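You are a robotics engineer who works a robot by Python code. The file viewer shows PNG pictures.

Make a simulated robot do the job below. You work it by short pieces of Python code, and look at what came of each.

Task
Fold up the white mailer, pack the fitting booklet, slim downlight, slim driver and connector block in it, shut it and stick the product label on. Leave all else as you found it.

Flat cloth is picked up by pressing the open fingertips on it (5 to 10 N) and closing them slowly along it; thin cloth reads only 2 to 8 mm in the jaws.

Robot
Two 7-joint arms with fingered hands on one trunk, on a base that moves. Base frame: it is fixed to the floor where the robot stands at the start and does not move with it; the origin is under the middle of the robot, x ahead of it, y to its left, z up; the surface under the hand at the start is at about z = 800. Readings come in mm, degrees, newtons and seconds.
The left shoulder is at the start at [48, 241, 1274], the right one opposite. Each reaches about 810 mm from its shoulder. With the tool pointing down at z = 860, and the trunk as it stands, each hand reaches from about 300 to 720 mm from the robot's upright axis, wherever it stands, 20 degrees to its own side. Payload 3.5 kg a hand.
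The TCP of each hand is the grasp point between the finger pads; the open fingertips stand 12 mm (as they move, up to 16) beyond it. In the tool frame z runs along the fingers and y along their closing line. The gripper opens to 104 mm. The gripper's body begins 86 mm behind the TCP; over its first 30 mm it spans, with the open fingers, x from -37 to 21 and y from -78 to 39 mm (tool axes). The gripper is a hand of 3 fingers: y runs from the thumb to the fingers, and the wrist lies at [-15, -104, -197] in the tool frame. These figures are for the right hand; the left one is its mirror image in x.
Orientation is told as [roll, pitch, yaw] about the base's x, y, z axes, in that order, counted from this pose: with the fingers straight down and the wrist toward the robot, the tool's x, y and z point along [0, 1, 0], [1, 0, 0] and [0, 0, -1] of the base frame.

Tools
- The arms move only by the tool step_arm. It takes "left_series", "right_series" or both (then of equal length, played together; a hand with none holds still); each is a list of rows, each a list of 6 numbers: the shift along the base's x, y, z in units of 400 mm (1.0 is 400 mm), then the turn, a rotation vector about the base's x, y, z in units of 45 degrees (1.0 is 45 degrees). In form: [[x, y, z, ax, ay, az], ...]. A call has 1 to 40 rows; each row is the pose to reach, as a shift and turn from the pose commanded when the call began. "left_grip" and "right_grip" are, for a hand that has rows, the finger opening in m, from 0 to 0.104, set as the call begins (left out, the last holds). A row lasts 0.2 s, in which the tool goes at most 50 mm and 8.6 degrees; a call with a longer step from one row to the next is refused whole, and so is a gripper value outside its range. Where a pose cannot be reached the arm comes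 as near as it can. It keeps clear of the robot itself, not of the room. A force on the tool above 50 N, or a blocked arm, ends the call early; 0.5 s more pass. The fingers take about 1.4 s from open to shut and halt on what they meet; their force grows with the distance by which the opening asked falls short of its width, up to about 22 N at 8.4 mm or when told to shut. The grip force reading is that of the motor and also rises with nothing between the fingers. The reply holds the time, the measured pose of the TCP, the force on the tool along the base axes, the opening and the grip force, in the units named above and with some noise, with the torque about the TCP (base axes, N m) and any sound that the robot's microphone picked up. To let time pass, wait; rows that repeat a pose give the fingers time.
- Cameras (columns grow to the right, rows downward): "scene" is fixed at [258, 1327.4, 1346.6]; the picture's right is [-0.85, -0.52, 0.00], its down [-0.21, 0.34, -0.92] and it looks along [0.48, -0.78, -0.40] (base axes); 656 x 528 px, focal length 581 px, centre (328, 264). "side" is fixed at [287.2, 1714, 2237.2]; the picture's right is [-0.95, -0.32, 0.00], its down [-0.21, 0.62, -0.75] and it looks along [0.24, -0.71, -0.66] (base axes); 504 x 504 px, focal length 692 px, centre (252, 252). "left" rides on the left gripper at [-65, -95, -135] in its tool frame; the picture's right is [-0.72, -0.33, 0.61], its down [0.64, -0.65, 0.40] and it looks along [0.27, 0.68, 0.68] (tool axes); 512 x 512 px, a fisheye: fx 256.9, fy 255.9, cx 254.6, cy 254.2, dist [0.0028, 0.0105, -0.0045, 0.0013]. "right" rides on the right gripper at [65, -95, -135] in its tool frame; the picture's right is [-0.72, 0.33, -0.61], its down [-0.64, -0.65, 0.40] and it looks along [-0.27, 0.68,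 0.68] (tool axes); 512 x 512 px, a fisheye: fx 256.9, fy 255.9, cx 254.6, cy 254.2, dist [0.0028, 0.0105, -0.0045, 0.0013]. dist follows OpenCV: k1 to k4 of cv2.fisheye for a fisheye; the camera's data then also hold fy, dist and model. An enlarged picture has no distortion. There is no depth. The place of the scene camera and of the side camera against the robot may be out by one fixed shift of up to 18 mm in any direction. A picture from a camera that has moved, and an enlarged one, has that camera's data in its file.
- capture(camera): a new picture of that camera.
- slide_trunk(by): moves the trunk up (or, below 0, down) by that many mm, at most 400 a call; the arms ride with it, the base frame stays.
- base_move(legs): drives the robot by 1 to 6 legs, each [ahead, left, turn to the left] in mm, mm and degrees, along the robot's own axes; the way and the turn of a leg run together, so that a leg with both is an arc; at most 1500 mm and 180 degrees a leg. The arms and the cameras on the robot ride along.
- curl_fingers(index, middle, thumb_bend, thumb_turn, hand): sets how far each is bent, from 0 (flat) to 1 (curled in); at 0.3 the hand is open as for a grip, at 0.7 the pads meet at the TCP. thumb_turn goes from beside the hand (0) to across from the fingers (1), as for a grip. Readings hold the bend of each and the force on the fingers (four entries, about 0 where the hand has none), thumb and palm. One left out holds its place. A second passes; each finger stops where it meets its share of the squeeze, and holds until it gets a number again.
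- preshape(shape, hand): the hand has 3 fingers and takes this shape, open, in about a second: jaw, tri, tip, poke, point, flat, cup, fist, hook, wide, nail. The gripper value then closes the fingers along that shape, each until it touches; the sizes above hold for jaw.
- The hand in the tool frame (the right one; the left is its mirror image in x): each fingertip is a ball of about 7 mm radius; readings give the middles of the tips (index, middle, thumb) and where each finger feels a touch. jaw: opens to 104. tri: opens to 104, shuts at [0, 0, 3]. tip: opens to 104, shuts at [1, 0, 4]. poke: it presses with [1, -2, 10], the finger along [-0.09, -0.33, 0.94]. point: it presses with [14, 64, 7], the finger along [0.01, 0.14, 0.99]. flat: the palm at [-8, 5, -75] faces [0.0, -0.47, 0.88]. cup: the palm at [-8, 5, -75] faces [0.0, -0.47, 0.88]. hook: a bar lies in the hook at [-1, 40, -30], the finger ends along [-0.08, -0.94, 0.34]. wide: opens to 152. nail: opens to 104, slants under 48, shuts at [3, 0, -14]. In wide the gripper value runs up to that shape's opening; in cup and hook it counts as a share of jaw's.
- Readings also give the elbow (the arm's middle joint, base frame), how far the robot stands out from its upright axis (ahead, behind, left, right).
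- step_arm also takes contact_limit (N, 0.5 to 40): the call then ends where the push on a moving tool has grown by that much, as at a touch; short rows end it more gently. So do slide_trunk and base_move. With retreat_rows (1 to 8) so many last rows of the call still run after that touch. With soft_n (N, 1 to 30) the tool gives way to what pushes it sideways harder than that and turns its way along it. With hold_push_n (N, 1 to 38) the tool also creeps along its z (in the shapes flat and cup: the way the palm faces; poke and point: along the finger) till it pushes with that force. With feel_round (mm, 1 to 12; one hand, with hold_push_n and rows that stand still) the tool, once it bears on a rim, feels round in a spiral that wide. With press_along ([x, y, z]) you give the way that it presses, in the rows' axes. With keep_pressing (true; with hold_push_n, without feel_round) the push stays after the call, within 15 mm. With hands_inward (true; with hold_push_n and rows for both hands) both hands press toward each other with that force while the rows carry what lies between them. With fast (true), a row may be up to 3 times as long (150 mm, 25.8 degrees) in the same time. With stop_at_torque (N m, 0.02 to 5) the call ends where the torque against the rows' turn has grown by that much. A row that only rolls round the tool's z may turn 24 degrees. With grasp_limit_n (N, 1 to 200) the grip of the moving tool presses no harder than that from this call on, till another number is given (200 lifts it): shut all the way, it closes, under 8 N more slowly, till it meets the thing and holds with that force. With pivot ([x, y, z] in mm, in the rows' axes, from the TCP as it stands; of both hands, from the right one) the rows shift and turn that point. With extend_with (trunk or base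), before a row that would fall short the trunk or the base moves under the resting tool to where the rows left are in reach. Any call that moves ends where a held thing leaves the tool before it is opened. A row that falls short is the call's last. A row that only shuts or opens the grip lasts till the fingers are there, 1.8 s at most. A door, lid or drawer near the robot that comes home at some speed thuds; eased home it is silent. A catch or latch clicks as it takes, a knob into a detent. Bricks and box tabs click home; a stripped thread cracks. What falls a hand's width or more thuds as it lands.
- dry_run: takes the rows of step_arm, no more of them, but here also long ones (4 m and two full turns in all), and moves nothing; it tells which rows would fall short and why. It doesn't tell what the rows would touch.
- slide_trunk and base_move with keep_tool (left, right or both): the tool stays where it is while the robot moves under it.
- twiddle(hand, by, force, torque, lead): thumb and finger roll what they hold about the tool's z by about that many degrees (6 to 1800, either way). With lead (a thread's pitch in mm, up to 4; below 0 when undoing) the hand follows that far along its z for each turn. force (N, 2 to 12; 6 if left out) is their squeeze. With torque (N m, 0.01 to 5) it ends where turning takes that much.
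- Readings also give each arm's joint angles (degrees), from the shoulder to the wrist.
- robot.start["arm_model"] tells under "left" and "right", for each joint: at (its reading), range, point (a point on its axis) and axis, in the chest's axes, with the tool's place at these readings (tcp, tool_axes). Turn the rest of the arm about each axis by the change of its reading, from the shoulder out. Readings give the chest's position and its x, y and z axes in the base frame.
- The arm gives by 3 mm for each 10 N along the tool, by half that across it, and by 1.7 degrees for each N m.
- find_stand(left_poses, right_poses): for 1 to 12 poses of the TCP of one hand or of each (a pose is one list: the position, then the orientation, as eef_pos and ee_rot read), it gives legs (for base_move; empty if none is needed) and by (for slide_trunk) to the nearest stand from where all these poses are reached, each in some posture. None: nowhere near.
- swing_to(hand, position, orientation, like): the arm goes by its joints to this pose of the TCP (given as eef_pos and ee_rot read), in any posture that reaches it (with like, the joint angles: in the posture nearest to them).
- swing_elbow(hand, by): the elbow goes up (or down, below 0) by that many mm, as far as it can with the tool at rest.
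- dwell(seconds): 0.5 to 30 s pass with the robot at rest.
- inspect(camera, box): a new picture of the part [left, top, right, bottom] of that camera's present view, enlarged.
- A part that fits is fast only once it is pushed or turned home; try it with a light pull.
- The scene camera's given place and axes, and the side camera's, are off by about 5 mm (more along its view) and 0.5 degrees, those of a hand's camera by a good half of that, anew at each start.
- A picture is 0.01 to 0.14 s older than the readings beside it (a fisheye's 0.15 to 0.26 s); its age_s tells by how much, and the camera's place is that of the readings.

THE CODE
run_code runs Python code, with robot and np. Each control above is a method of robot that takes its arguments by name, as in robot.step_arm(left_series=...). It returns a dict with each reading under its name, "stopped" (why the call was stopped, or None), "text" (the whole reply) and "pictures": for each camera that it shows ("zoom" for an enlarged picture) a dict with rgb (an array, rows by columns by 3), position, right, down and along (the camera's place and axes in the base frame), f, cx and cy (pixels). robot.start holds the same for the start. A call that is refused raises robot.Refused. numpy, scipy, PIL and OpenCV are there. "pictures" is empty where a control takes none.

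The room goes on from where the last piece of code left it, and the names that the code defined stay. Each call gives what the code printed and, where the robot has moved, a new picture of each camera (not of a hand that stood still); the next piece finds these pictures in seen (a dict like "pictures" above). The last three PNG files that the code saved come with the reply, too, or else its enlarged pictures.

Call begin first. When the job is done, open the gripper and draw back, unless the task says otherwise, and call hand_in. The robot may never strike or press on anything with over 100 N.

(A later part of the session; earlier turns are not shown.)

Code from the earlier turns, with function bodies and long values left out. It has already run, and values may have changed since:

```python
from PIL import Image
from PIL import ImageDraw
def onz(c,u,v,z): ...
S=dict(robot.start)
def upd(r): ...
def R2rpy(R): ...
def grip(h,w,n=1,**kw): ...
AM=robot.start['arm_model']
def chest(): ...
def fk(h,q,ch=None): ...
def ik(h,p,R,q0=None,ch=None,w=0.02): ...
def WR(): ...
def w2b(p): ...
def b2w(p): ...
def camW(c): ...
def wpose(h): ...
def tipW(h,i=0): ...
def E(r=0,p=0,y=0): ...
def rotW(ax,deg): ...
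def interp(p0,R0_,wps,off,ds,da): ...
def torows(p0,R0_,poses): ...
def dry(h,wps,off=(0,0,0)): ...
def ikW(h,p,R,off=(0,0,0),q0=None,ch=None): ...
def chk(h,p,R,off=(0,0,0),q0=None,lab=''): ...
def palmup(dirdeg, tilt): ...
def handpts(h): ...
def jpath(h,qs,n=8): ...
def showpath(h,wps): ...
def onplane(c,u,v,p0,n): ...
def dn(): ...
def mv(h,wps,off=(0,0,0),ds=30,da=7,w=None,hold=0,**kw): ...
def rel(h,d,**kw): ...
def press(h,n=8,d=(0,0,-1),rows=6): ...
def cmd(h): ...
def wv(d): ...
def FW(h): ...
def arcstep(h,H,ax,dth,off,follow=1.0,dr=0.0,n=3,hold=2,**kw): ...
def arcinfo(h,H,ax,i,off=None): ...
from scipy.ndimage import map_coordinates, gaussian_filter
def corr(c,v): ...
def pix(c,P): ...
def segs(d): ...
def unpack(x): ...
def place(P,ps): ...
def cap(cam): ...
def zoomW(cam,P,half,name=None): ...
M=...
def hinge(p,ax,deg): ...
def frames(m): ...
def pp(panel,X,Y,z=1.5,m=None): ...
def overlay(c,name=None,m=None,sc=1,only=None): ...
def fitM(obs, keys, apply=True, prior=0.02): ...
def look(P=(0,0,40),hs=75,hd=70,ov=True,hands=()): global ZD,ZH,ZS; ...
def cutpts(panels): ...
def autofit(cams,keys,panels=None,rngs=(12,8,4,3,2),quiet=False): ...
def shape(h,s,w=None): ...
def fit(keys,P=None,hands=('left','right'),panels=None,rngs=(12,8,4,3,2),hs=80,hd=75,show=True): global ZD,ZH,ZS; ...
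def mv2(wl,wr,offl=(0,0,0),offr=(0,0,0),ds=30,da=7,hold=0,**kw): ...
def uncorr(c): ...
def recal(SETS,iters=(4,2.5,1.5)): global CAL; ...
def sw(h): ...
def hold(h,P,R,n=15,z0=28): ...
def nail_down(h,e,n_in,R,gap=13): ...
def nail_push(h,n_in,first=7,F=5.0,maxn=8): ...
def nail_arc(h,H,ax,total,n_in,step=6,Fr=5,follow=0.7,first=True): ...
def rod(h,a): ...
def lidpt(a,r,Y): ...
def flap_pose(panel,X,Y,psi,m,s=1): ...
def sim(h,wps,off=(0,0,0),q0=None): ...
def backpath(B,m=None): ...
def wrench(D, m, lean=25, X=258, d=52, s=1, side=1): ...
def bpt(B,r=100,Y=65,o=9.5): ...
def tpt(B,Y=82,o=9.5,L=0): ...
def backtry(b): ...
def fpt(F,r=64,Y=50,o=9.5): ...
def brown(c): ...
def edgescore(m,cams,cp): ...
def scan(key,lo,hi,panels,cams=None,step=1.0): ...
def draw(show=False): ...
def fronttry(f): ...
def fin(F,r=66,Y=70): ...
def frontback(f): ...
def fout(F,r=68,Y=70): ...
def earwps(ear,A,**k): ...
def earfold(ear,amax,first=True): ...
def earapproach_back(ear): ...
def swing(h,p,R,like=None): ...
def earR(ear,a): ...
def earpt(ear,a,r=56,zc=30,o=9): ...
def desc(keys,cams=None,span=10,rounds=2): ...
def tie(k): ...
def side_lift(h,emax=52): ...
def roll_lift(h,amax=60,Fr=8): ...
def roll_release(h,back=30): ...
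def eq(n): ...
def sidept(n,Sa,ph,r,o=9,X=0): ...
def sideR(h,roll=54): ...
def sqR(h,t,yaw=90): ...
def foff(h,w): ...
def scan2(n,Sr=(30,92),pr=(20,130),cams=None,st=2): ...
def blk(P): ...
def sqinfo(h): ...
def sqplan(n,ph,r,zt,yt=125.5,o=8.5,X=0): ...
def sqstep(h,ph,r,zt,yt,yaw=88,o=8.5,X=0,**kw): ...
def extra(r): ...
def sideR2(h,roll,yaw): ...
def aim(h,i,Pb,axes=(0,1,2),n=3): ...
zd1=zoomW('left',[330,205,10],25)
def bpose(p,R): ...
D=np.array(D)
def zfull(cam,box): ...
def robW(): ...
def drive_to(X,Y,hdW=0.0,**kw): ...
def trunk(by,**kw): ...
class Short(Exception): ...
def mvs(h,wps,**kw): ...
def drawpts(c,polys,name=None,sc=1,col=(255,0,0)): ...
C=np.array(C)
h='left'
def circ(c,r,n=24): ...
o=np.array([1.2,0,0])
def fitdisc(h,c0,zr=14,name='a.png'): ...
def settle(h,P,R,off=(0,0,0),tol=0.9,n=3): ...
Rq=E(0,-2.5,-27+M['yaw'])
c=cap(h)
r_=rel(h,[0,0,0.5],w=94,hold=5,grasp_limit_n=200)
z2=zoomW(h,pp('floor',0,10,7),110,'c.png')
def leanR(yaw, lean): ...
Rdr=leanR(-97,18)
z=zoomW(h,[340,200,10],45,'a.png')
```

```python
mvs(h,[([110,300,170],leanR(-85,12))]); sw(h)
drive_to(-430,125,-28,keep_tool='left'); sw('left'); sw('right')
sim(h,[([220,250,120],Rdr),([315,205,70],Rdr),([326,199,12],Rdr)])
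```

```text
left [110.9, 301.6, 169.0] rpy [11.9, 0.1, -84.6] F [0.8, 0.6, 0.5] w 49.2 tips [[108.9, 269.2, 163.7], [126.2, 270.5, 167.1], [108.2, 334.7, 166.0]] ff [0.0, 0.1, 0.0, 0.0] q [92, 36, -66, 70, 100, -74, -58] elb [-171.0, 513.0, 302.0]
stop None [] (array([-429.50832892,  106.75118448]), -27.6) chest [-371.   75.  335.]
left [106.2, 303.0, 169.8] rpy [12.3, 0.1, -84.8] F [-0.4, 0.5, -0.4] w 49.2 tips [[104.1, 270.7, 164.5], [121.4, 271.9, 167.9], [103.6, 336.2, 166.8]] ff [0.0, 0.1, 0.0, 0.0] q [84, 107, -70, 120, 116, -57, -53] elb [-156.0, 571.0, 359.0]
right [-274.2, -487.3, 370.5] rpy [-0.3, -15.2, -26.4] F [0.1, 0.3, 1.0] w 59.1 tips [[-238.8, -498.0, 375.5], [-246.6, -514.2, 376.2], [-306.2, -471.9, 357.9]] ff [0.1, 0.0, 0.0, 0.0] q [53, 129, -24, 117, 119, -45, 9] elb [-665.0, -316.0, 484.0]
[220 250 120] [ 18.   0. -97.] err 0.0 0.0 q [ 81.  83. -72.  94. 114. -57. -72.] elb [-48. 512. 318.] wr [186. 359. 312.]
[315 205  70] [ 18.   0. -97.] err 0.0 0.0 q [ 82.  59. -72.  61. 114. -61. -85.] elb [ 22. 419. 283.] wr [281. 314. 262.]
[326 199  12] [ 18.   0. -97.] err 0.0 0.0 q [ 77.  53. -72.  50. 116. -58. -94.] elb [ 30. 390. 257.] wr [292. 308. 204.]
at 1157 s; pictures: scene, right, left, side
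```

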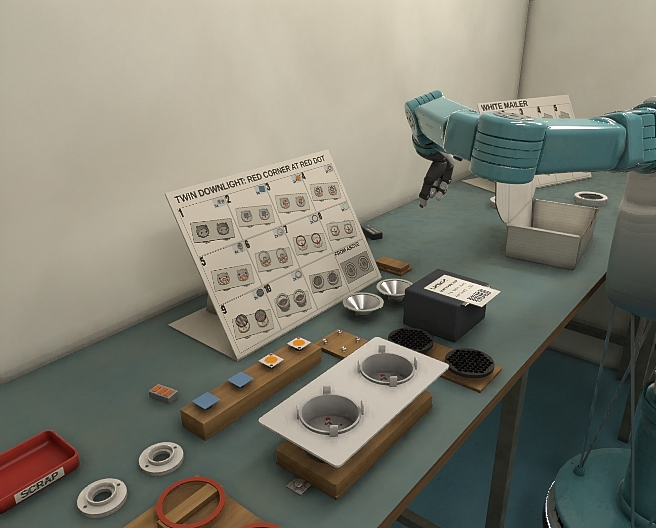

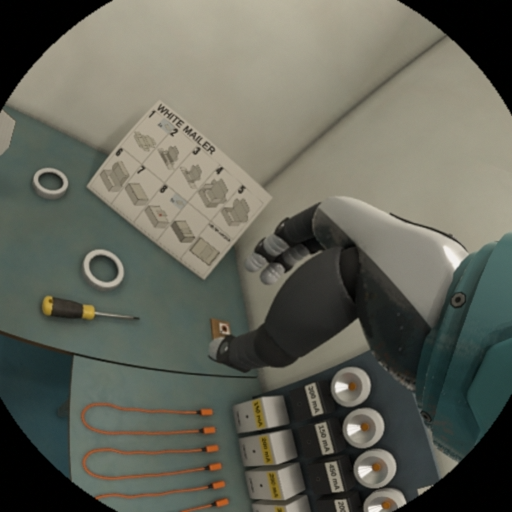

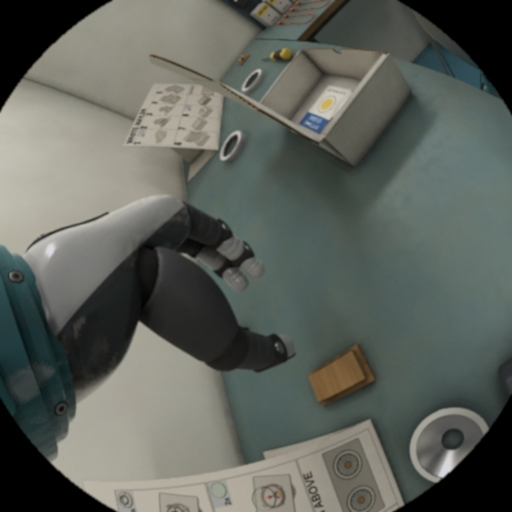

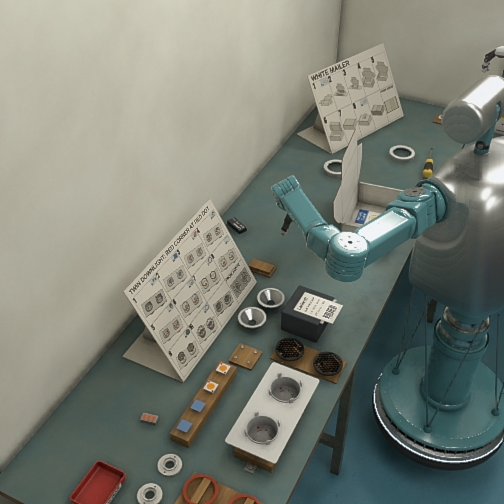

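```python
Rdr=leanR(-106,16); print(AM['left']['range'])
chk(h,[326,199,12],Rdr)
mvs(h,[([220,245,125],leanR(-98,16)),([313,203,62],Rdr)],ds=20,hold=2,w=52); sw(h)
upd(robot.dwell(seconds=0.5)); z=zoomW(h,[328,199,15],90); drawpts(z,[D],'a.png',1.3)
z2=zoomW('side',[328,199,25],24); drawpts(z2,[D]+[[tipW(h,i)] for i in range(3)],'b.png')
```

```text
[[-66.0, 170.0], [-23.0, 147.0], [-147.0, 147.0], [2.0, 144.0], [-164.0, 164.0], [-115.0, 115.0], [-172.0, 172.0]]
 left err 0.1 0.0 q [  80.   45.  -70.   32.  118.  -71. -108.] elbow [ 44. 348. 258.] wrist [316. 310. 206.]
left [314.4, 203.6, 61.1] rpy [15.9, 0.3, -106.1] F [-0.4, 0.5, 0.5] w 50.5 tips [[301.0, 173.6, 55.4], [316.3, 168.5, 59.0], [324.8, 236.2, 59.1]] ff [0.0, 0.0, 0.1, 0.0] q [83, 52, -69, 47, 115, -72, -98] elb [37.0, 385.0, 276.0]
at 1160 s; pictures: scene, left, side, a.png, b.png
```

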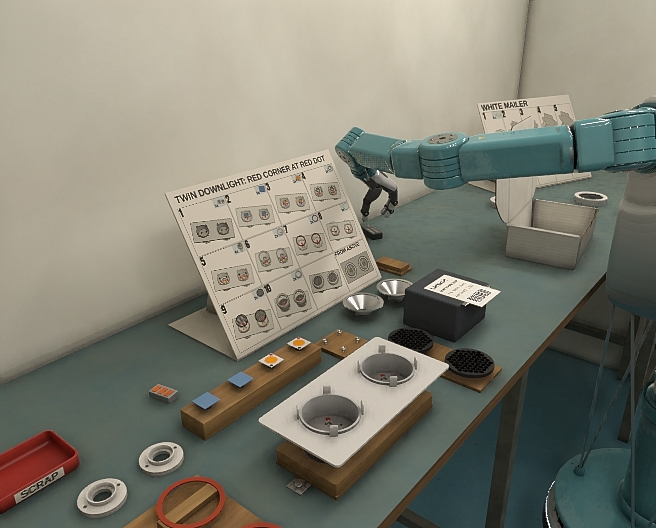

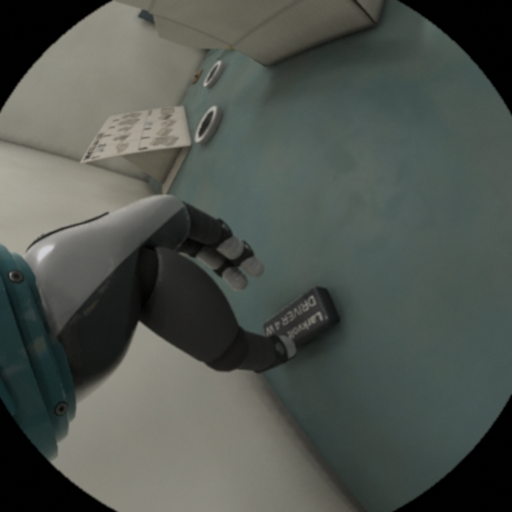

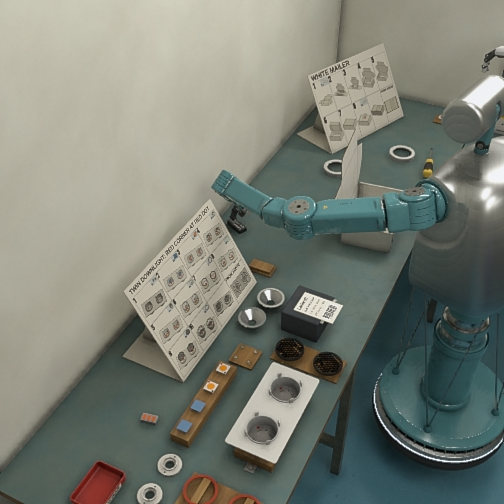

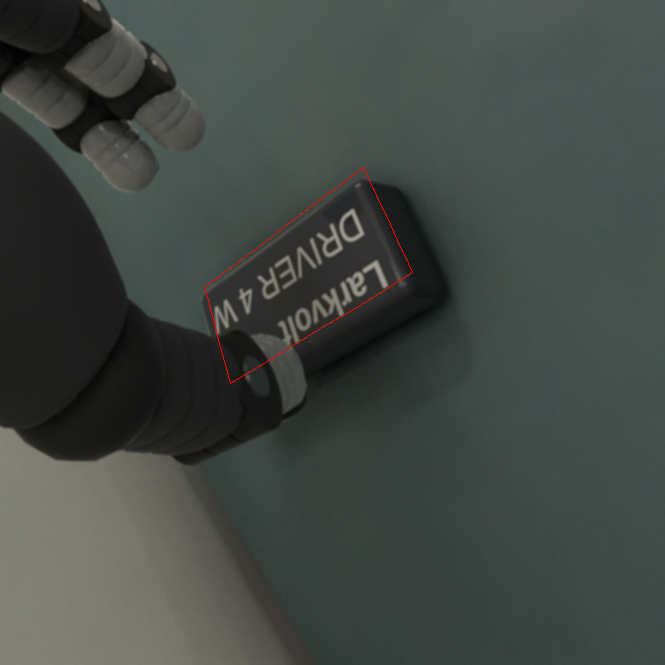

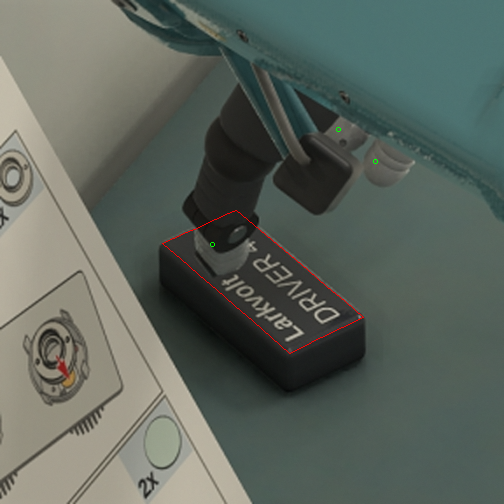

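```python
mvs(h,[([321,204,36],Rdr)],ds=8)
r_=mv(h,[([323,203.5,14.5],Rdr)],ds=3,contact_limit=2,hold=1); sw(h)
r_=rel(h,[0,0,0],w=0,hold=8,grasp_limit_n=13); sw(h); print(S.get('left_touch'))
r_=rel(h,[-4,1,25],ds=5,hold=3); sw(h); print(S.get('left_touch'))
z=zoomW(h,[322,203,35],110,'a.png'); z2=zoomW('side',[322,203,35],24,'b.png')
```

```text
left [322.2, 203.2, 14.2] rpy [16.0, -0.4, -106.0] F [0.2, -0.2, 0.0] w 50.5 tips [[308.9, 173.2, 8.9], [324.2, 168.1, 12.5], [332.6, 235.8, 11.7]] ff [0.1, 0.0, 0.1, 0.1] q [79, 46, -67, 35, 116, -72, -107] elb [39.0, 359.0, 253.0]
left [322.3, 203.4, 14.4] rpy [16.0, -0.4, -106.0] F [0.4, -0.5, -0.5] w 28.0 tips [[312.8, 187.2, 9.8], [327.5, 179.6, 13.8], [329.2, 225.6, 11.3]] ff [8.1, 3.8, 12.0, 0.1] q [79, 46, -67, 35, 116, -72, -107] elb [39.0, 359.0, 253.0]
[[-4.8, 12.7, 4.2], [12.7, 15.4, 3.9], [-0.4, -18.2, 2.8]]
left [319.2, 204.4, 37.9] rpy [16.0, -0.4, -106.0] F [0.5, -0.7, -0.8] w 28.0 tips [[309.6, 188.2, 33.3], [324.4, 180.6, 37.3], [326.1, 226.6, 34.8]] ff [8.2, 3.8, 12.0, 0.0] q [80, 50, -67, 42, 115, -72, -102] elb [37.0, 376.0, 264.0]
[[-4.3, 12.6, 4.1], [11.7, 15.6, 4.2], [-0.9, -18.5, 3.2]]
at 1168 s; pictures: scene, left, side, a.png, b.png
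```

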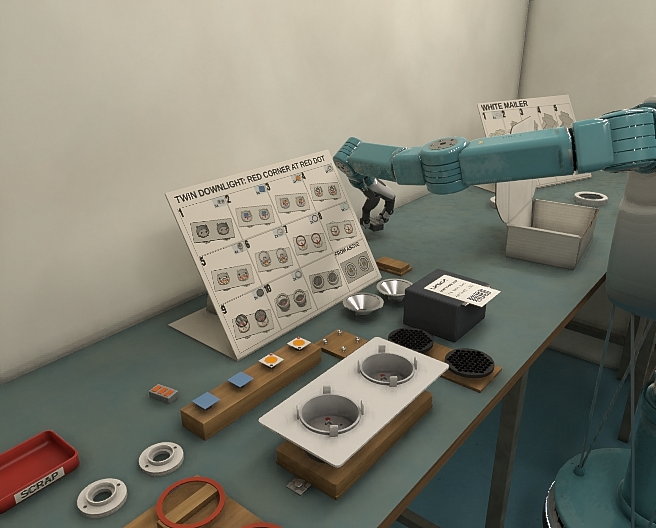

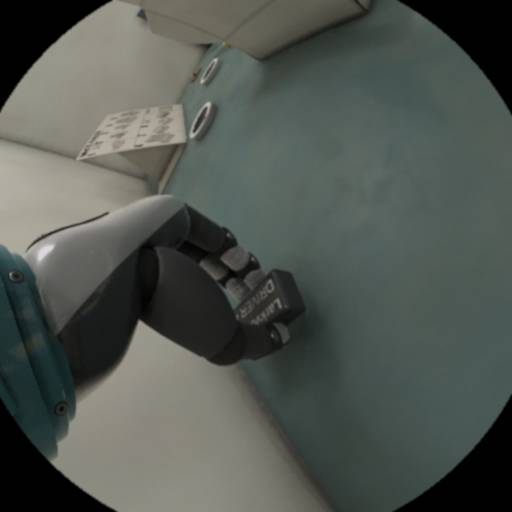

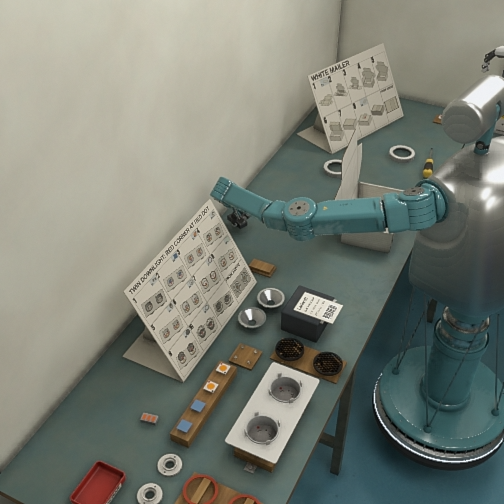

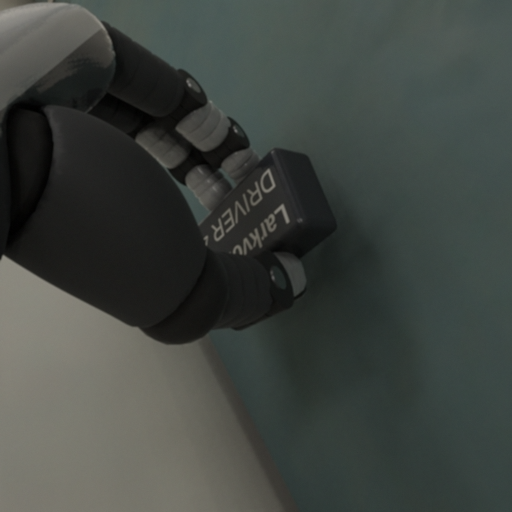

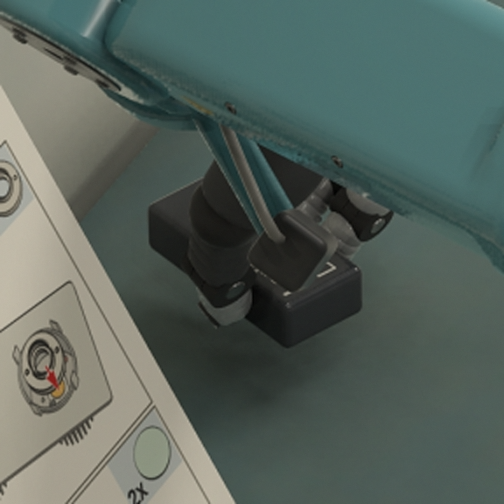

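```python
mvs(h,[([300,210,80],Rdr),([200,255,135],leanR(-95,16)),([80,300,165],leanR(-80,16))],ds=18); sw(h)
drive_to(-525,110,0,keep_tool='left'); sw(h); print(S.get('left_touch'))
Rq=leanR(-73,16)
wps=[([-50,280,160],Rq),([-75,150,150],Rq),(pp('floor',8,-44,130),Rq),(pp('floor',19,-44,40),Rq)]
sim(h,wps)
```

```text
left [81.3, 299.8, 164.3] rpy [16.1, -0.4, -80.3] F [0.3, -0.4, -1.1] w 26.6 tips [[79.8, 282.0, 159.3], [96.3, 280.6, 163.7], [78.8, 323.3, 162.0]] ff [7.9, 4.3, 12.1, 0.0] q [81, 114, -70, 132, 110, -47, -45] elb [-191.0, 576.0, 376.0]
stop None [] (array([-526.17892517,   87.16558211]), -0.5) chest [-457.   89.  336.]
left [81.4, 294.4, 164.3] rpy [16.1, -0.4, -80.3] F [0.3, 0.6, -0.6] w 26.6 tips [[79.9, 276.7, 159.3], [95.6, 277.0, 163.7], [77.9, 318.0, 161.7]] ff [8.0, 3.9, 11.7, 0.0] q [89, 47, -66, 86, 97, -67, -51] elb [-212.0, 527.0, 292.0]
[[-5.7, 13.5, 4.0], [11.9, 14.8, 4.6], [-1.4, -18.7, 3.0]]
[-50 280 160] [ 16.   0. -73.] err 0.0 0.0 q [ 84.  64. -66. 125.  84. -62. -18.] elb [-283.  588.  299.] wr [-119.  368.  354.]
[-75 150 150] [ 16.   0. -73.] err 0.0 0.0 q [ 86.  41. -71. 128.  65. -70.   8.] elb [-196.  505.  277.] wr [-144.  238.  344.]
[-52. -49. 130.] [ 16.   0. -73.] err 0.0 0.0 q [ 88.   3. -79.  97.  53. -71.  15.] elb [-140.  314.  272.] wr [-121.   39.  324.]
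[-41. -48.  40.] [ 16.   0. -73.] err 0.0 0.0 q [ 80.   3. -85.  91.  45. -61.  14.] elb [-153.  317.  226.] wr [-110.   40.  234.]
at 1177 s; pictures: scene, right, left, side
```

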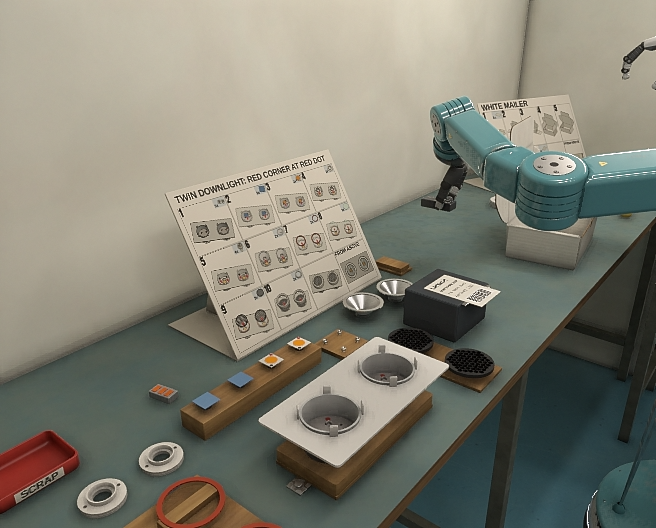

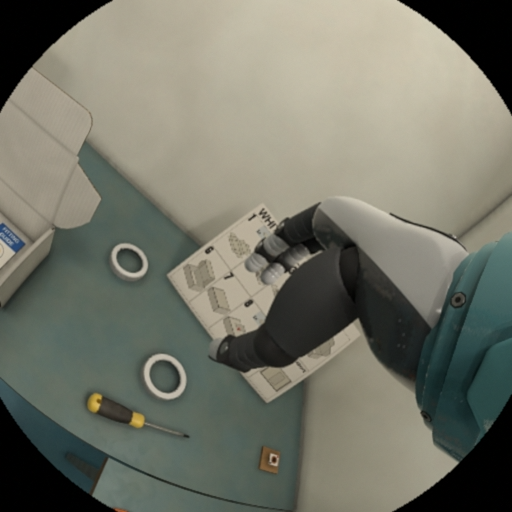

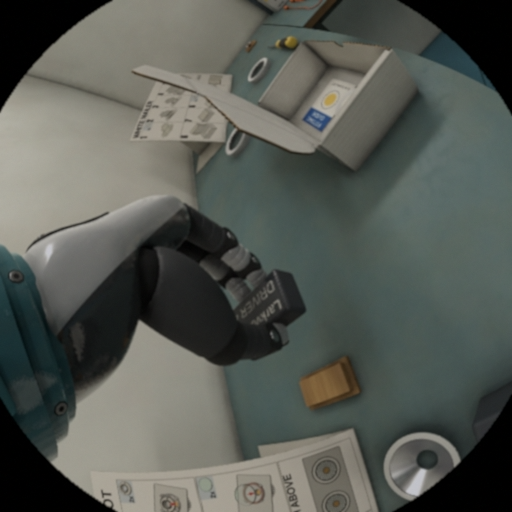

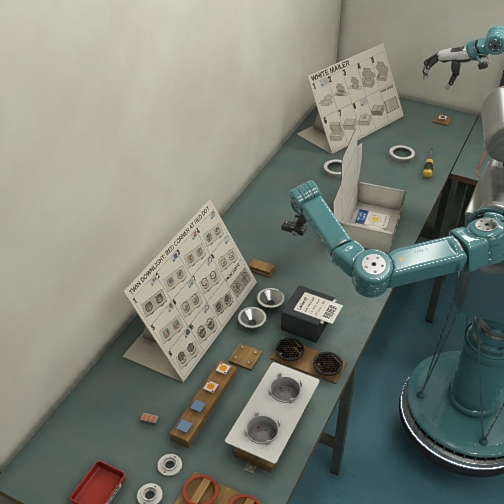

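```python
wps=[([-55,285,160],Rq),([-80,150,150],Rq),(pp('floor',5,-42,130),Rq),(pp('floor',16,-42,45),Rq)]
mvs(h,wps,ds=18,hold=1); sw(h)
z=zoomW(h,pp('floor',16,-42,25),120,'a.png')
r_=mv(h,[(pp('floor',16,-42,12),Rq)],ds=2.5,contact_limit=2); sw(h)
r_=rel(h,[0,0,0.5],w=42,hold=5,grasp_limit_n=200); print(extra(r_)); sw(h)
mvs(h,[(pp('floor',14,-42,50),Rq),(pp('floor',0,-30,135),Rq)],ds=12,hold=2); sw(h)
upd(robot.dwell(seconds=0.5)); z2=zoomW(h,pp('floor',0,0,7),110,'c.png')
```

```text
left [-44.4, -47.5, 44.5] rpy [16.0, -0.1, -73.2] F [0.1, -0.8, -0.4] w 26.5 tips [[-43.7, -65.3, 39.4], [-28.3, -63.2, 44.1], [-50.7, -24.5, 42.0]] ff [8.8, 3.8, 12.6, 0.0] q [81, 4, -85, 93, 45, -62, 14] elb [-153.0, 319.0, 231.0]
STOP: stopped in row 12 (left hand): the force on the tool changed by as much as was asked; the commanded pose now l
left [-46.2, -46.4, 22.3] rpy [16.0, -0.2, -73.2] F [-0.3, -0.1, 0.5] w 26.3 tips [[-45.5, -64.2, 17.2], [-30.2, -62.2, 21.9], [-52.5, -23.5, 19.8]] ff [9.0, 3.9, 12.9, 0.0] q [79, 4, -88, 91, 44, -59, 15] elb [-156.0, 319.0, 217.0]
[]
left [-46.0, -46.5, 22.3] rpy [16.0, -0.2, -73.2] F [-0.7, -0.1, -0.2] w 41.2 tips [[-41.8, -74.7, 16.7], [-27.3, -70.7, 21.7], [-54.0, -19.0, 19.4]] ff [0.0, 0.0, 0.0, 0.0] q [79, 4, -88, 91, 44, -59, 15] elb [-156.0, 319.0, 217.0]
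left [-59.2, -36.1, 133.4] rpy [15.7, 0.3, -73.0] F [-0.5, 0.2, 0.2] w 41.1 tips [[-54.9, -64.3, 127.6], [-40.4, -60.3, 132.5], [-67.3, -8.6, 130.7]] ff [0.0, 0.0, 0.1, 0.0] q [89, 5, -79, 101, 54, -72, 16] elb [-138.0, 326.0, 275.0]
at 1192 s; pictures: scene, left, side, a.png, c.png
```

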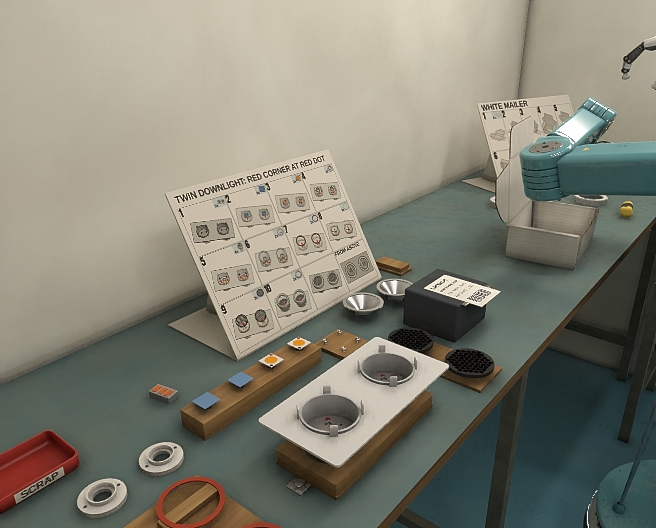

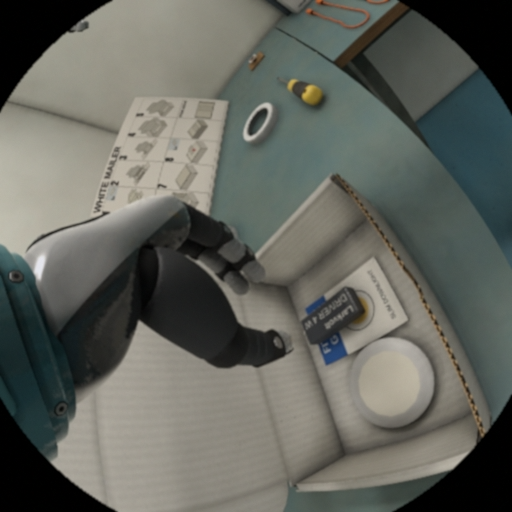

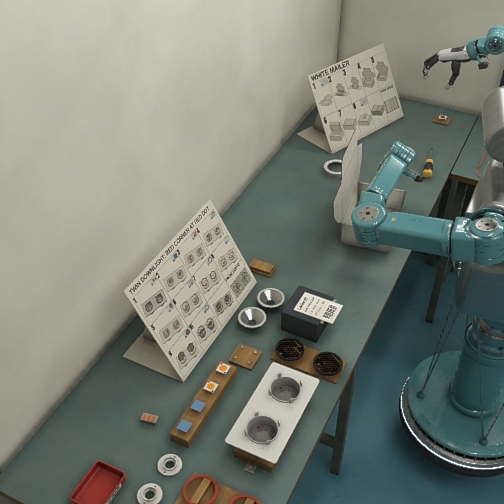

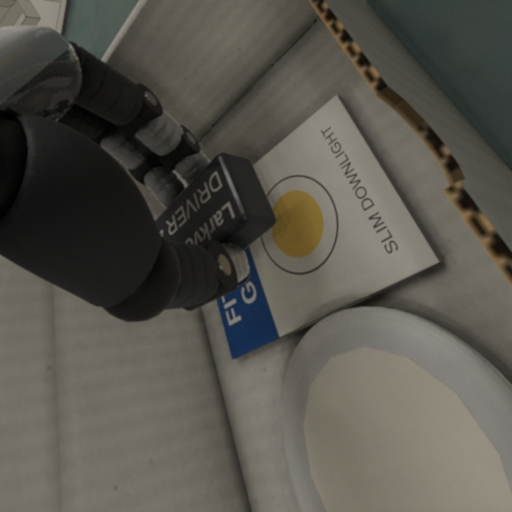

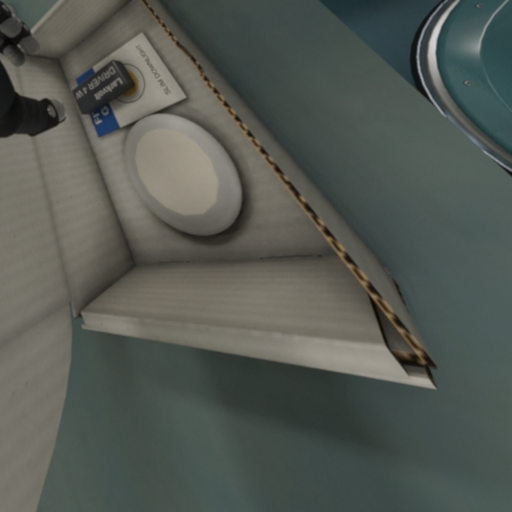

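```python
mvs(h,[([-80,150,160],E(0,0,-70)),([-60,280,190],E(0,0,-70)),([-10,330,190],E(0,0,-70))],w=44); sw(h)
drive_to(-525,750); drive_to(-450,750); sw(h)
Rc=E(0,0,-78)
sim(h,[([150,970,110],Rc),([176,961,12],Rc)])
mvs(h,[([150,970,120],Rc),([175,961,55],Rc)],ds=20,hold=2); sw(h)
upd(robot.dwell(seconds=0.5)); z=zoomW(h,[175,960,12],70); drawpts(z,[C],'a.png',1.3)
```

```text
left [-13.5, 331.1, 190.3] rpy [0.2, -0.1, -69.9] F [-0.3, 0.2, 0.1] w 42.4 tips [[-8.8, 301.5, 186.3], [7.2, 308.3, 186.6], [-24.3, 359.1, 187.5]] ff [0.0, 0.0, 0.0, 0.0] q [84, 58, -56, 100, 102, -78, -30] elb [-260.0, 570.0, 295.0]
stop None [] (array([-526.07828525,  752.16790532]), -0.20000000000000018) chest [-458.  753.  335.]
stop None [] (array([-453.28207267,  752.37145918]), 0.0) chest [-384.  751.  335.]
left [60.4, 995.1, 189.6] rpy [0.3, 0.1, -69.3] F [-0.2, -0.0, -0.1] w 42.4 tips [[65.5, 965.6, 185.5], [81.4, 972.6, 185.8], [49.4, 1023.0, 186.9]] ff [0.0, 0.1, 0.0, 0.0] q [84, 58, -56, 100, 102, -78, -30] elb [-188.0, 1233.0, 291.0]
[150 970 110] [  0.   0. -78.] err 0.0 0.0 q [ 83.  38. -60.  67. 100. -79. -55.] elb [-121. 1159.  266.] wr [ 143. 1075.  307.]
[176 961  12] [  0.   0. -78.] err 0.0 0.0 q [ 77.  29. -62.  49.  98. -72. -69.] elb [-106. 1114.  232.] wr [ 169. 1066.  209.]
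left [173.4, 961.2, 55.5] rpy [0.0, -0.2, -78.0] F [-0.8, -0.0, -0.5] w 42.4 tips [[174.0, 931.2, 51.6], [190.7, 935.7, 51.8], [166.7, 990.4, 52.7]] ff [0.0, 0.0, 0.1, 0.0] q [80, 31, -59, 54, 97, -76, -64] elb [-106.0, 1122.0, 247.0]
at 1204 s; pictures: scene, right, left, side, a.png
```

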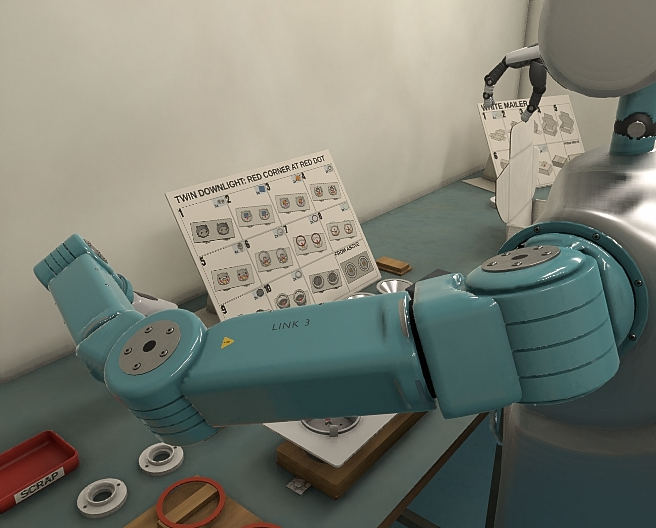

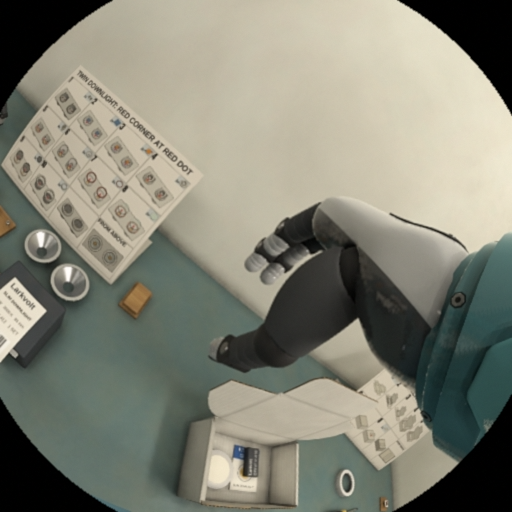

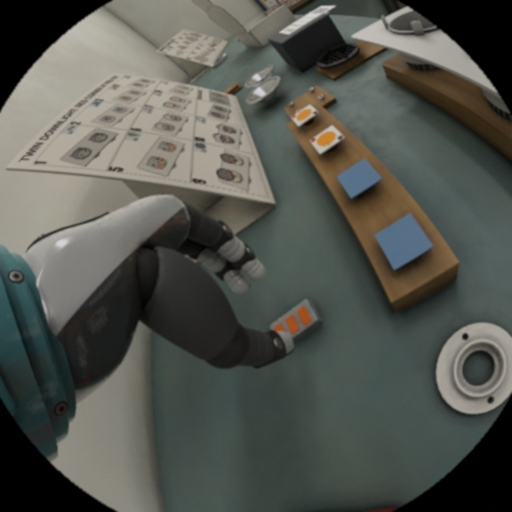

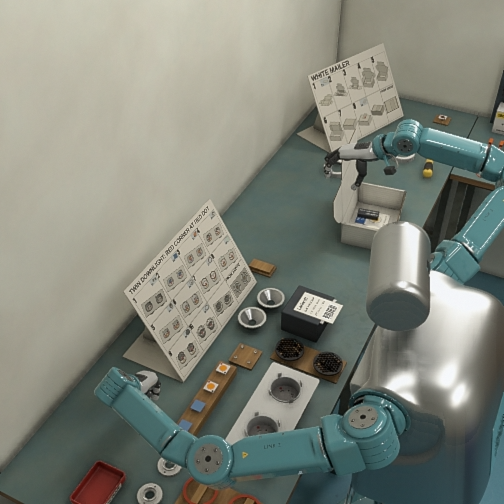

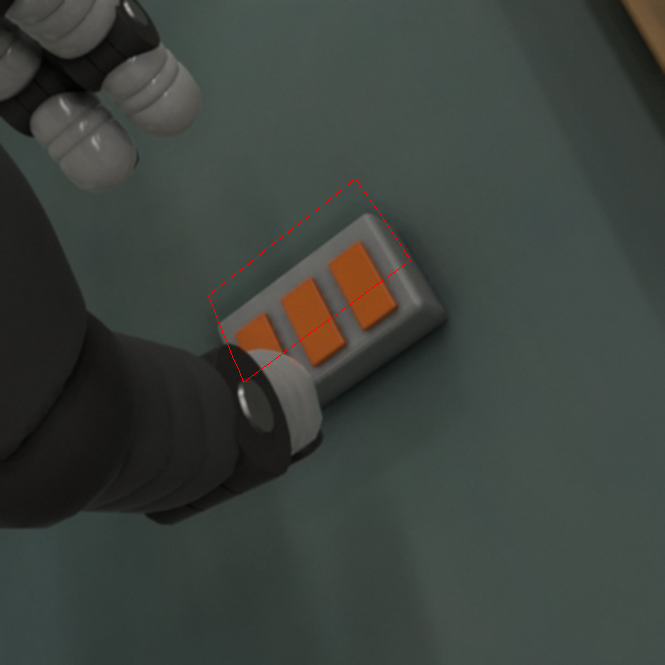

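```python
a=onz(z,368/1.3,214/1.3,11.5); b=onz(z,424/1.3,293/1.3,11.5); c_=onz(z,219/1.3,326/1.3,11.5); print(a,b,c_)
ctr=(b+c_)/2; print(ctr, np.degrees(np.arctan2(*(c_-a)[[1,0]])))
mvs(h,[([ctr[0],ctr[1],30],Rc)],off=o,ds=8,hold=1)
r_=mv(h,[([ctr[0],ctr[1],5],Rc)],off=o,ds=2,contact_limit=1.5); sw(h)
r_=rel(h,[0,0,0.7],w=0,hold=8,grasp_limit_n=10); sw(h); print(S.get('left_touch'))
r_=rel(h,[0,0,25],ds=5,hold=3); sw(h); print(S.get('left_touch'))
z=zoomW(h,[ctr[0],ctr[1],35],90,'a.png')
```

```text
[158.62090431 950.56463392  11.5       ] [153.4455158  968.88485414  11.5       ] [196.10074646 957.93010604  11.5       ]
[174.77313113 963.40748009  11.5       ] 11.11798649099382
STOP: stopped in row 12 (left hand): the force on the tool changed by as much as was asked; the commanded pose now l
left [174.3, 963.2, 12.6] rpy [0.1, -0.2, -78.0] F [0.4, -0.0, -0.4] w 42.6 tips [[174.8, 933.2, 8.7], [191.6, 937.7, 8.9], [167.5, 992.4, 9.8]] ff [0.0, 0.0, 0.3, 0.0] q [77, 29, -61, 50, 98, -72, -69] elb [-107.0, 1116.0, 228.0]
left [174.3, 963.3, 12.9] rpy [0.1, -0.2, -78.0] F [0.5, 0.7, 0.0] w 16.7 tips [[171.9, 948.4, 8.7], [188.8, 951.6, 10.6], [170.5, 980.7, 10.1]] ff [7.1, 2.8, 10.1, 0.0] q [77, 30, -61, 50, 98, -72, -69] elb [-108.0, 1118.0, 232.0]
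[[-6.0, 8.3, 4.1], [10.4, 9.5, 2.9], [0.0, -13.6, 2.9]]
left [174.0, 963.7, 38.1] rpy [0.1, -0.2, -77.9] F [0.1, -0.1, -0.7] w 16.7 tips [[171.7, 948.7, 33.9], [188.6, 952.0, 35.8], [170.2, 981.0, 35.3]] ff [7.4, 2.8, 10.1, 0.0] q [78, 31, -61, 53, 98, -74, -66] elb [-109.0, 1124.0, 241.0]
[[-5.5, 8.1, 3.9], [11.2, 10.3, 2.7], [-0.5, -12.7, 3.6]]
at 1212 s; pictures: scene, left, side, a.png
```

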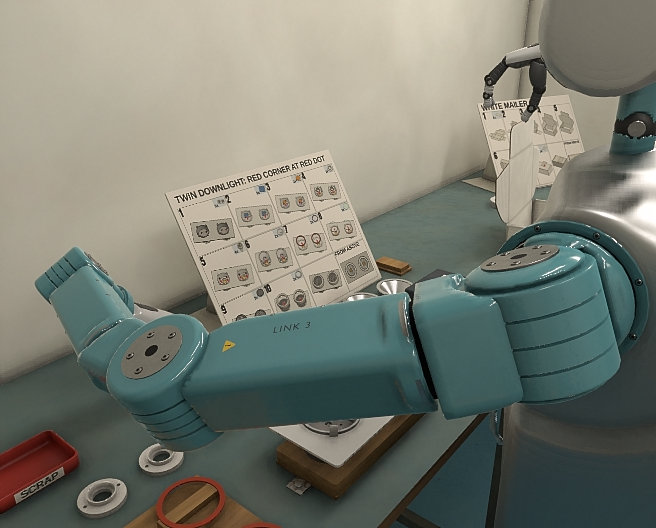

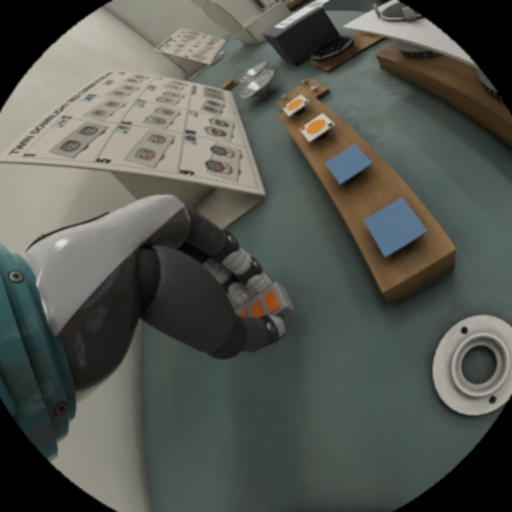

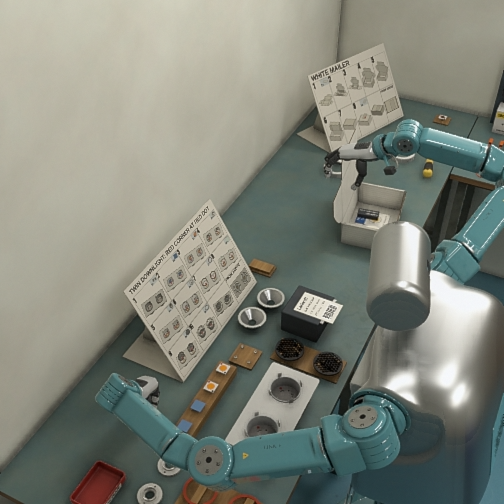

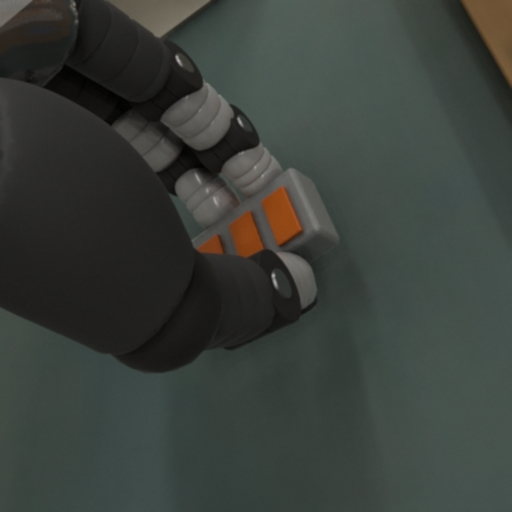

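```python
mvs(h,[([165,965,110],Rc),([50,995,175],E(0,0,-72))],ds=20); sw(h)
drive_to(-530,750); drive_to(-530,90); sw(h)
Rq=E(0,0,-90+M['yaw']+3)
mvs(h,[([-70,270,160],E(0,0,-75)),([-85,140,150],Rq),(pp('floor',-32,-42,125),Rq)],ds=20,hold=2); sw(h); print(S.get('left_touch'))
upd(robot.dwell(seconds=0.5)); c=cap(h)
def orthoB(c,x0,x1,y0,y1,z,s=3,name=None):
    xs=np.arange(x1,x0,-1/s); ys=np.arange(y1,y0,-1/s); Xg,Yg=np.meshgrid(xs,ys,indexing='ij'); T=frames(M)['floor']
    P=np.stack([Xg.ravel(),Yg.ravel(),np.full(Xg.size,z),np.ones(Xg.size)],1)@T.T; uv=pix(c,P[:,:3])
    im=np.stack([map_coordinates(c['rgb'][...,k].astype(float),[uv[:,1],uv[:,0]],order=1) for k in range(3)],-1).reshape(*Xg.shape,3).astype(np.uint8)
    im=Image.fromarray(im); d=ImageDraw.Draw(im,'RGBA')
    for X in range(int(np.ceil(x0/20))*20,int(x1)+1,20): d.line([(0,(x1-X)*s),(im.width,(x1-X)*s)],fill=(255,0,0,60)); d.text((2,(x1-X)*s),str(X),fill=(255,255,0))
    for Y in range(int(np.ceil(y0/20))*20,int(y1)+1,20): d.line([((y1-Y)*s,0),((y1-Y)*s,im.height)],fill=(255,0,0,60)); d.text(((y1-Y)*s,2),str(Y),fill=(255,255,0))
    if name: im.save(name)
    return im
orthoB(c,-90,90,-130,130,7,3,'a.png')
```

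```text
left [49.7, 995.7, 172.4] rpy [-0.2, 0.2, -72.2] F [-0.2, -0.1, -1.1] w 14.1 tips [[48.8, 981.5, 168.0], [64.6, 986.4, 169.1], [44.9, 1010.6, 169.3]] ff [8.5, 1.9, 9.9, 0.1] q [80, 59, -54, 101, 103, -78, -33] elb [-194.0, 1236.0, 285.0]
stop None [] (array([-528.19392375,  747.55227169]), 0.2999999999999998) chest [-462.  748.  334.]
stop None [] (array([-531.95013414,   85.80061066]), 0.09999999999999964) chest [-466.   85.  335.]
left [-33.2, 329.0, 172.7] rpy [-0.1, 0.3, -72.1] F [-0.6, -0.4, -0.2] w 14.0 tips [[-34.9, 313.7, 169.0], [-18.1, 319.4, 169.6], [-38.0, 343.8, 169.6]] ff [8.6, 1.9, 9.8, 0.0] q [80, 59, -54, 101, 103, -78, -33] elb [-279.0, 571.0, 283.0]
left [-91.3, -51.0, 124.5] rpy [0.0, -0.1, -80.4] F [0.4, -0.8, 0.1] w 14.0 tips [[-95.2, -65.8, 120.9], [-77.8, -62.7, 121.5], [-93.9, -35.6, 121.3]] ff [8.7, 1.7, 9.8, 0.0] q [85, 4, -73, 92, 72, -68, 3] elb [-155.0, 319.0, 254.0]
[[-5.5, 9.8, 4.1], [11.0, 11.1, 8.5], [-0.2, -12.2, 3.8]]
at 1226 s; pictures: scene, right, left, side, a.png
```

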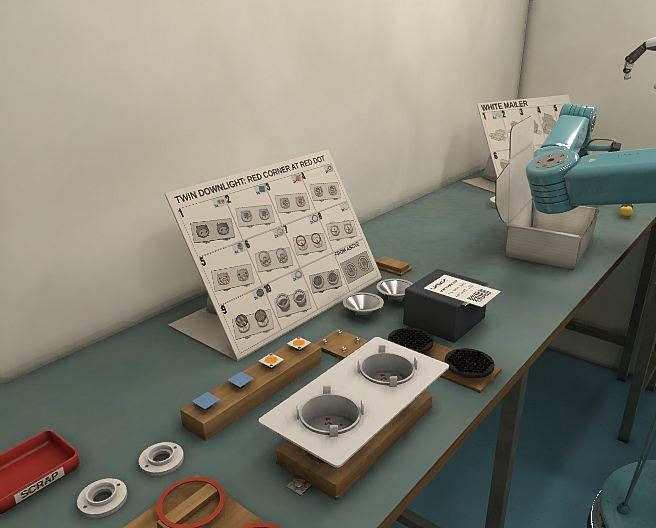

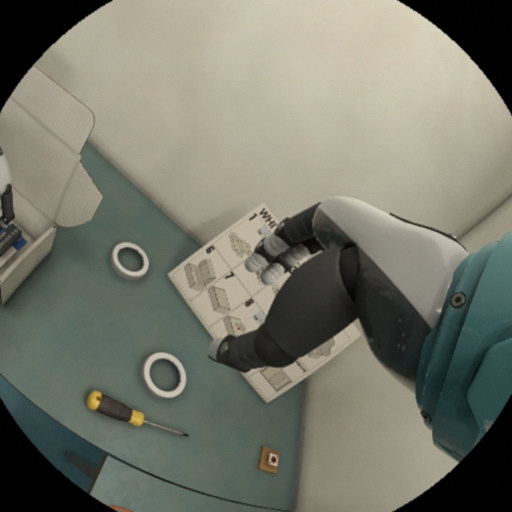

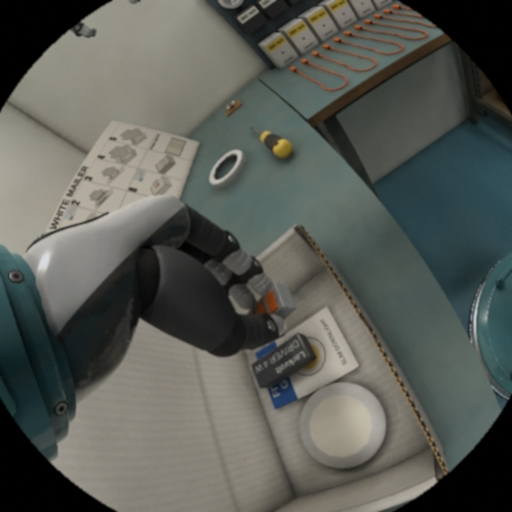

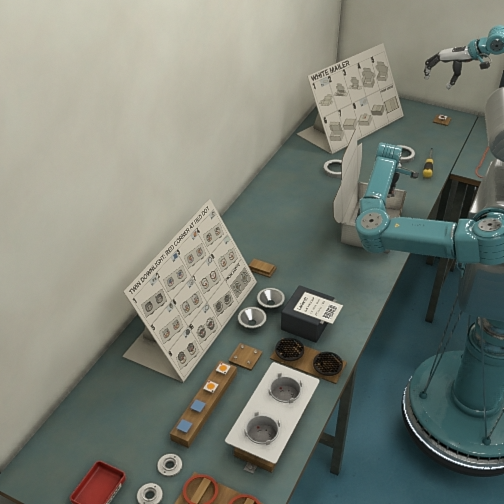

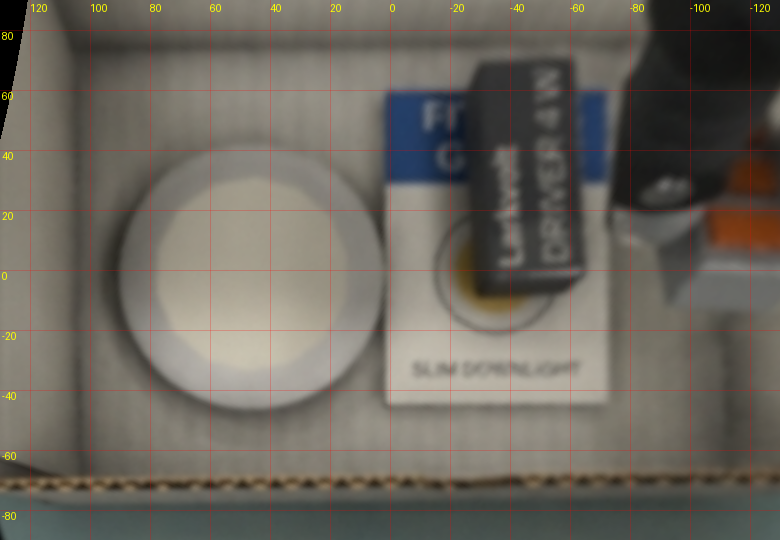

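```python
mvs(h,[(pp('floor',-33,-38,38),Rq)],ds=12,hold=1); sw(h)
z=zoomW(h,pp('floor',-30,-38,20),100,'b.png')
r_=mv(h,[(pp('floor',-33,-38,12),Rq)],ds=2.5,contact_limit=1.5); sw(h)
r_=rel(h,[0,0,0.7],w=34,hold=5,grasp_limit_n=200); print(extra(r_)); sw(h)
mvs(h,[(pp('floor',-33,-38,50),Rq),(pp('floor',-25,-35,135),Rq)],ds=12,hold=2); sw(h)
upd(robot.dwell(seconds=0.5)); c=cap(h); orthoB(c,-90,90,-130,130,7,3,'a.png')
```

```text
left [-91.8, -47.8, 36.8] rpy [0.1, -0.1, -80.4] F [0.2, -0.3, -0.2] w 13.2 tips [[-95.8, -62.3, 31.6], [-78.3, -59.5, 33.8], [-94.4, -32.4, 33.6]] ff [8.7, 1.4, 9.9, 0.1] q [76, 6, -78, 90, 65, -61, -1] elb [-168.0, 327.0, 207.0]
STOP: stopped in row 6 (left hand): the force on the tool changed by as much as was asked; the commanded pose now li
left [-91.7, -48.9, 29.5] rpy [0.1, -0.2, -80.4] F [0.0, 0.5, 0.9] w 14.8 tips [[-95.6, -63.4, 24.3], [-78.3, -60.7, 27.3], [-94.3, -33.5, 26.2]] ff [9.6, 1.5, 10.5, 0.1] q [75, 6, -79, 89, 64, -60, -1] elb [-174.0, 323.0, 205.0]
[]
left [-92.9, -48.2, 30.9] rpy [0.0, -0.1, -80.4] F [-0.6, -0.4, 0.1] w 33.6 tips [[-95.0, -73.5, 26.9], [-78.0, -70.6, 26.8], [-97.3, -23.3, 28.5]] ff [0.0, 0.0, 0.1, 0.0] q [75, 6, -79, 90, 64, -60, -1] elb [-171.0, 327.0, 203.0]
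left [-86.5, -43.3, 135.3] rpy [-0.1, 0.2, -80.3] F [-0.2, -0.4, 0.4] w 33.4 tips [[-88.6, -68.5, 131.2], [-71.5, -65.5, 131.1], [-91.0, -18.3, 133.0]] ff [0.1, 0.1, 0.0, 0.0] q [85, 5, -71, 92, 73, -71, 2] elb [-155.0, 320.0, 256.0]
at 1235 s; pictures: scene, left, side, b.png, a.png
```

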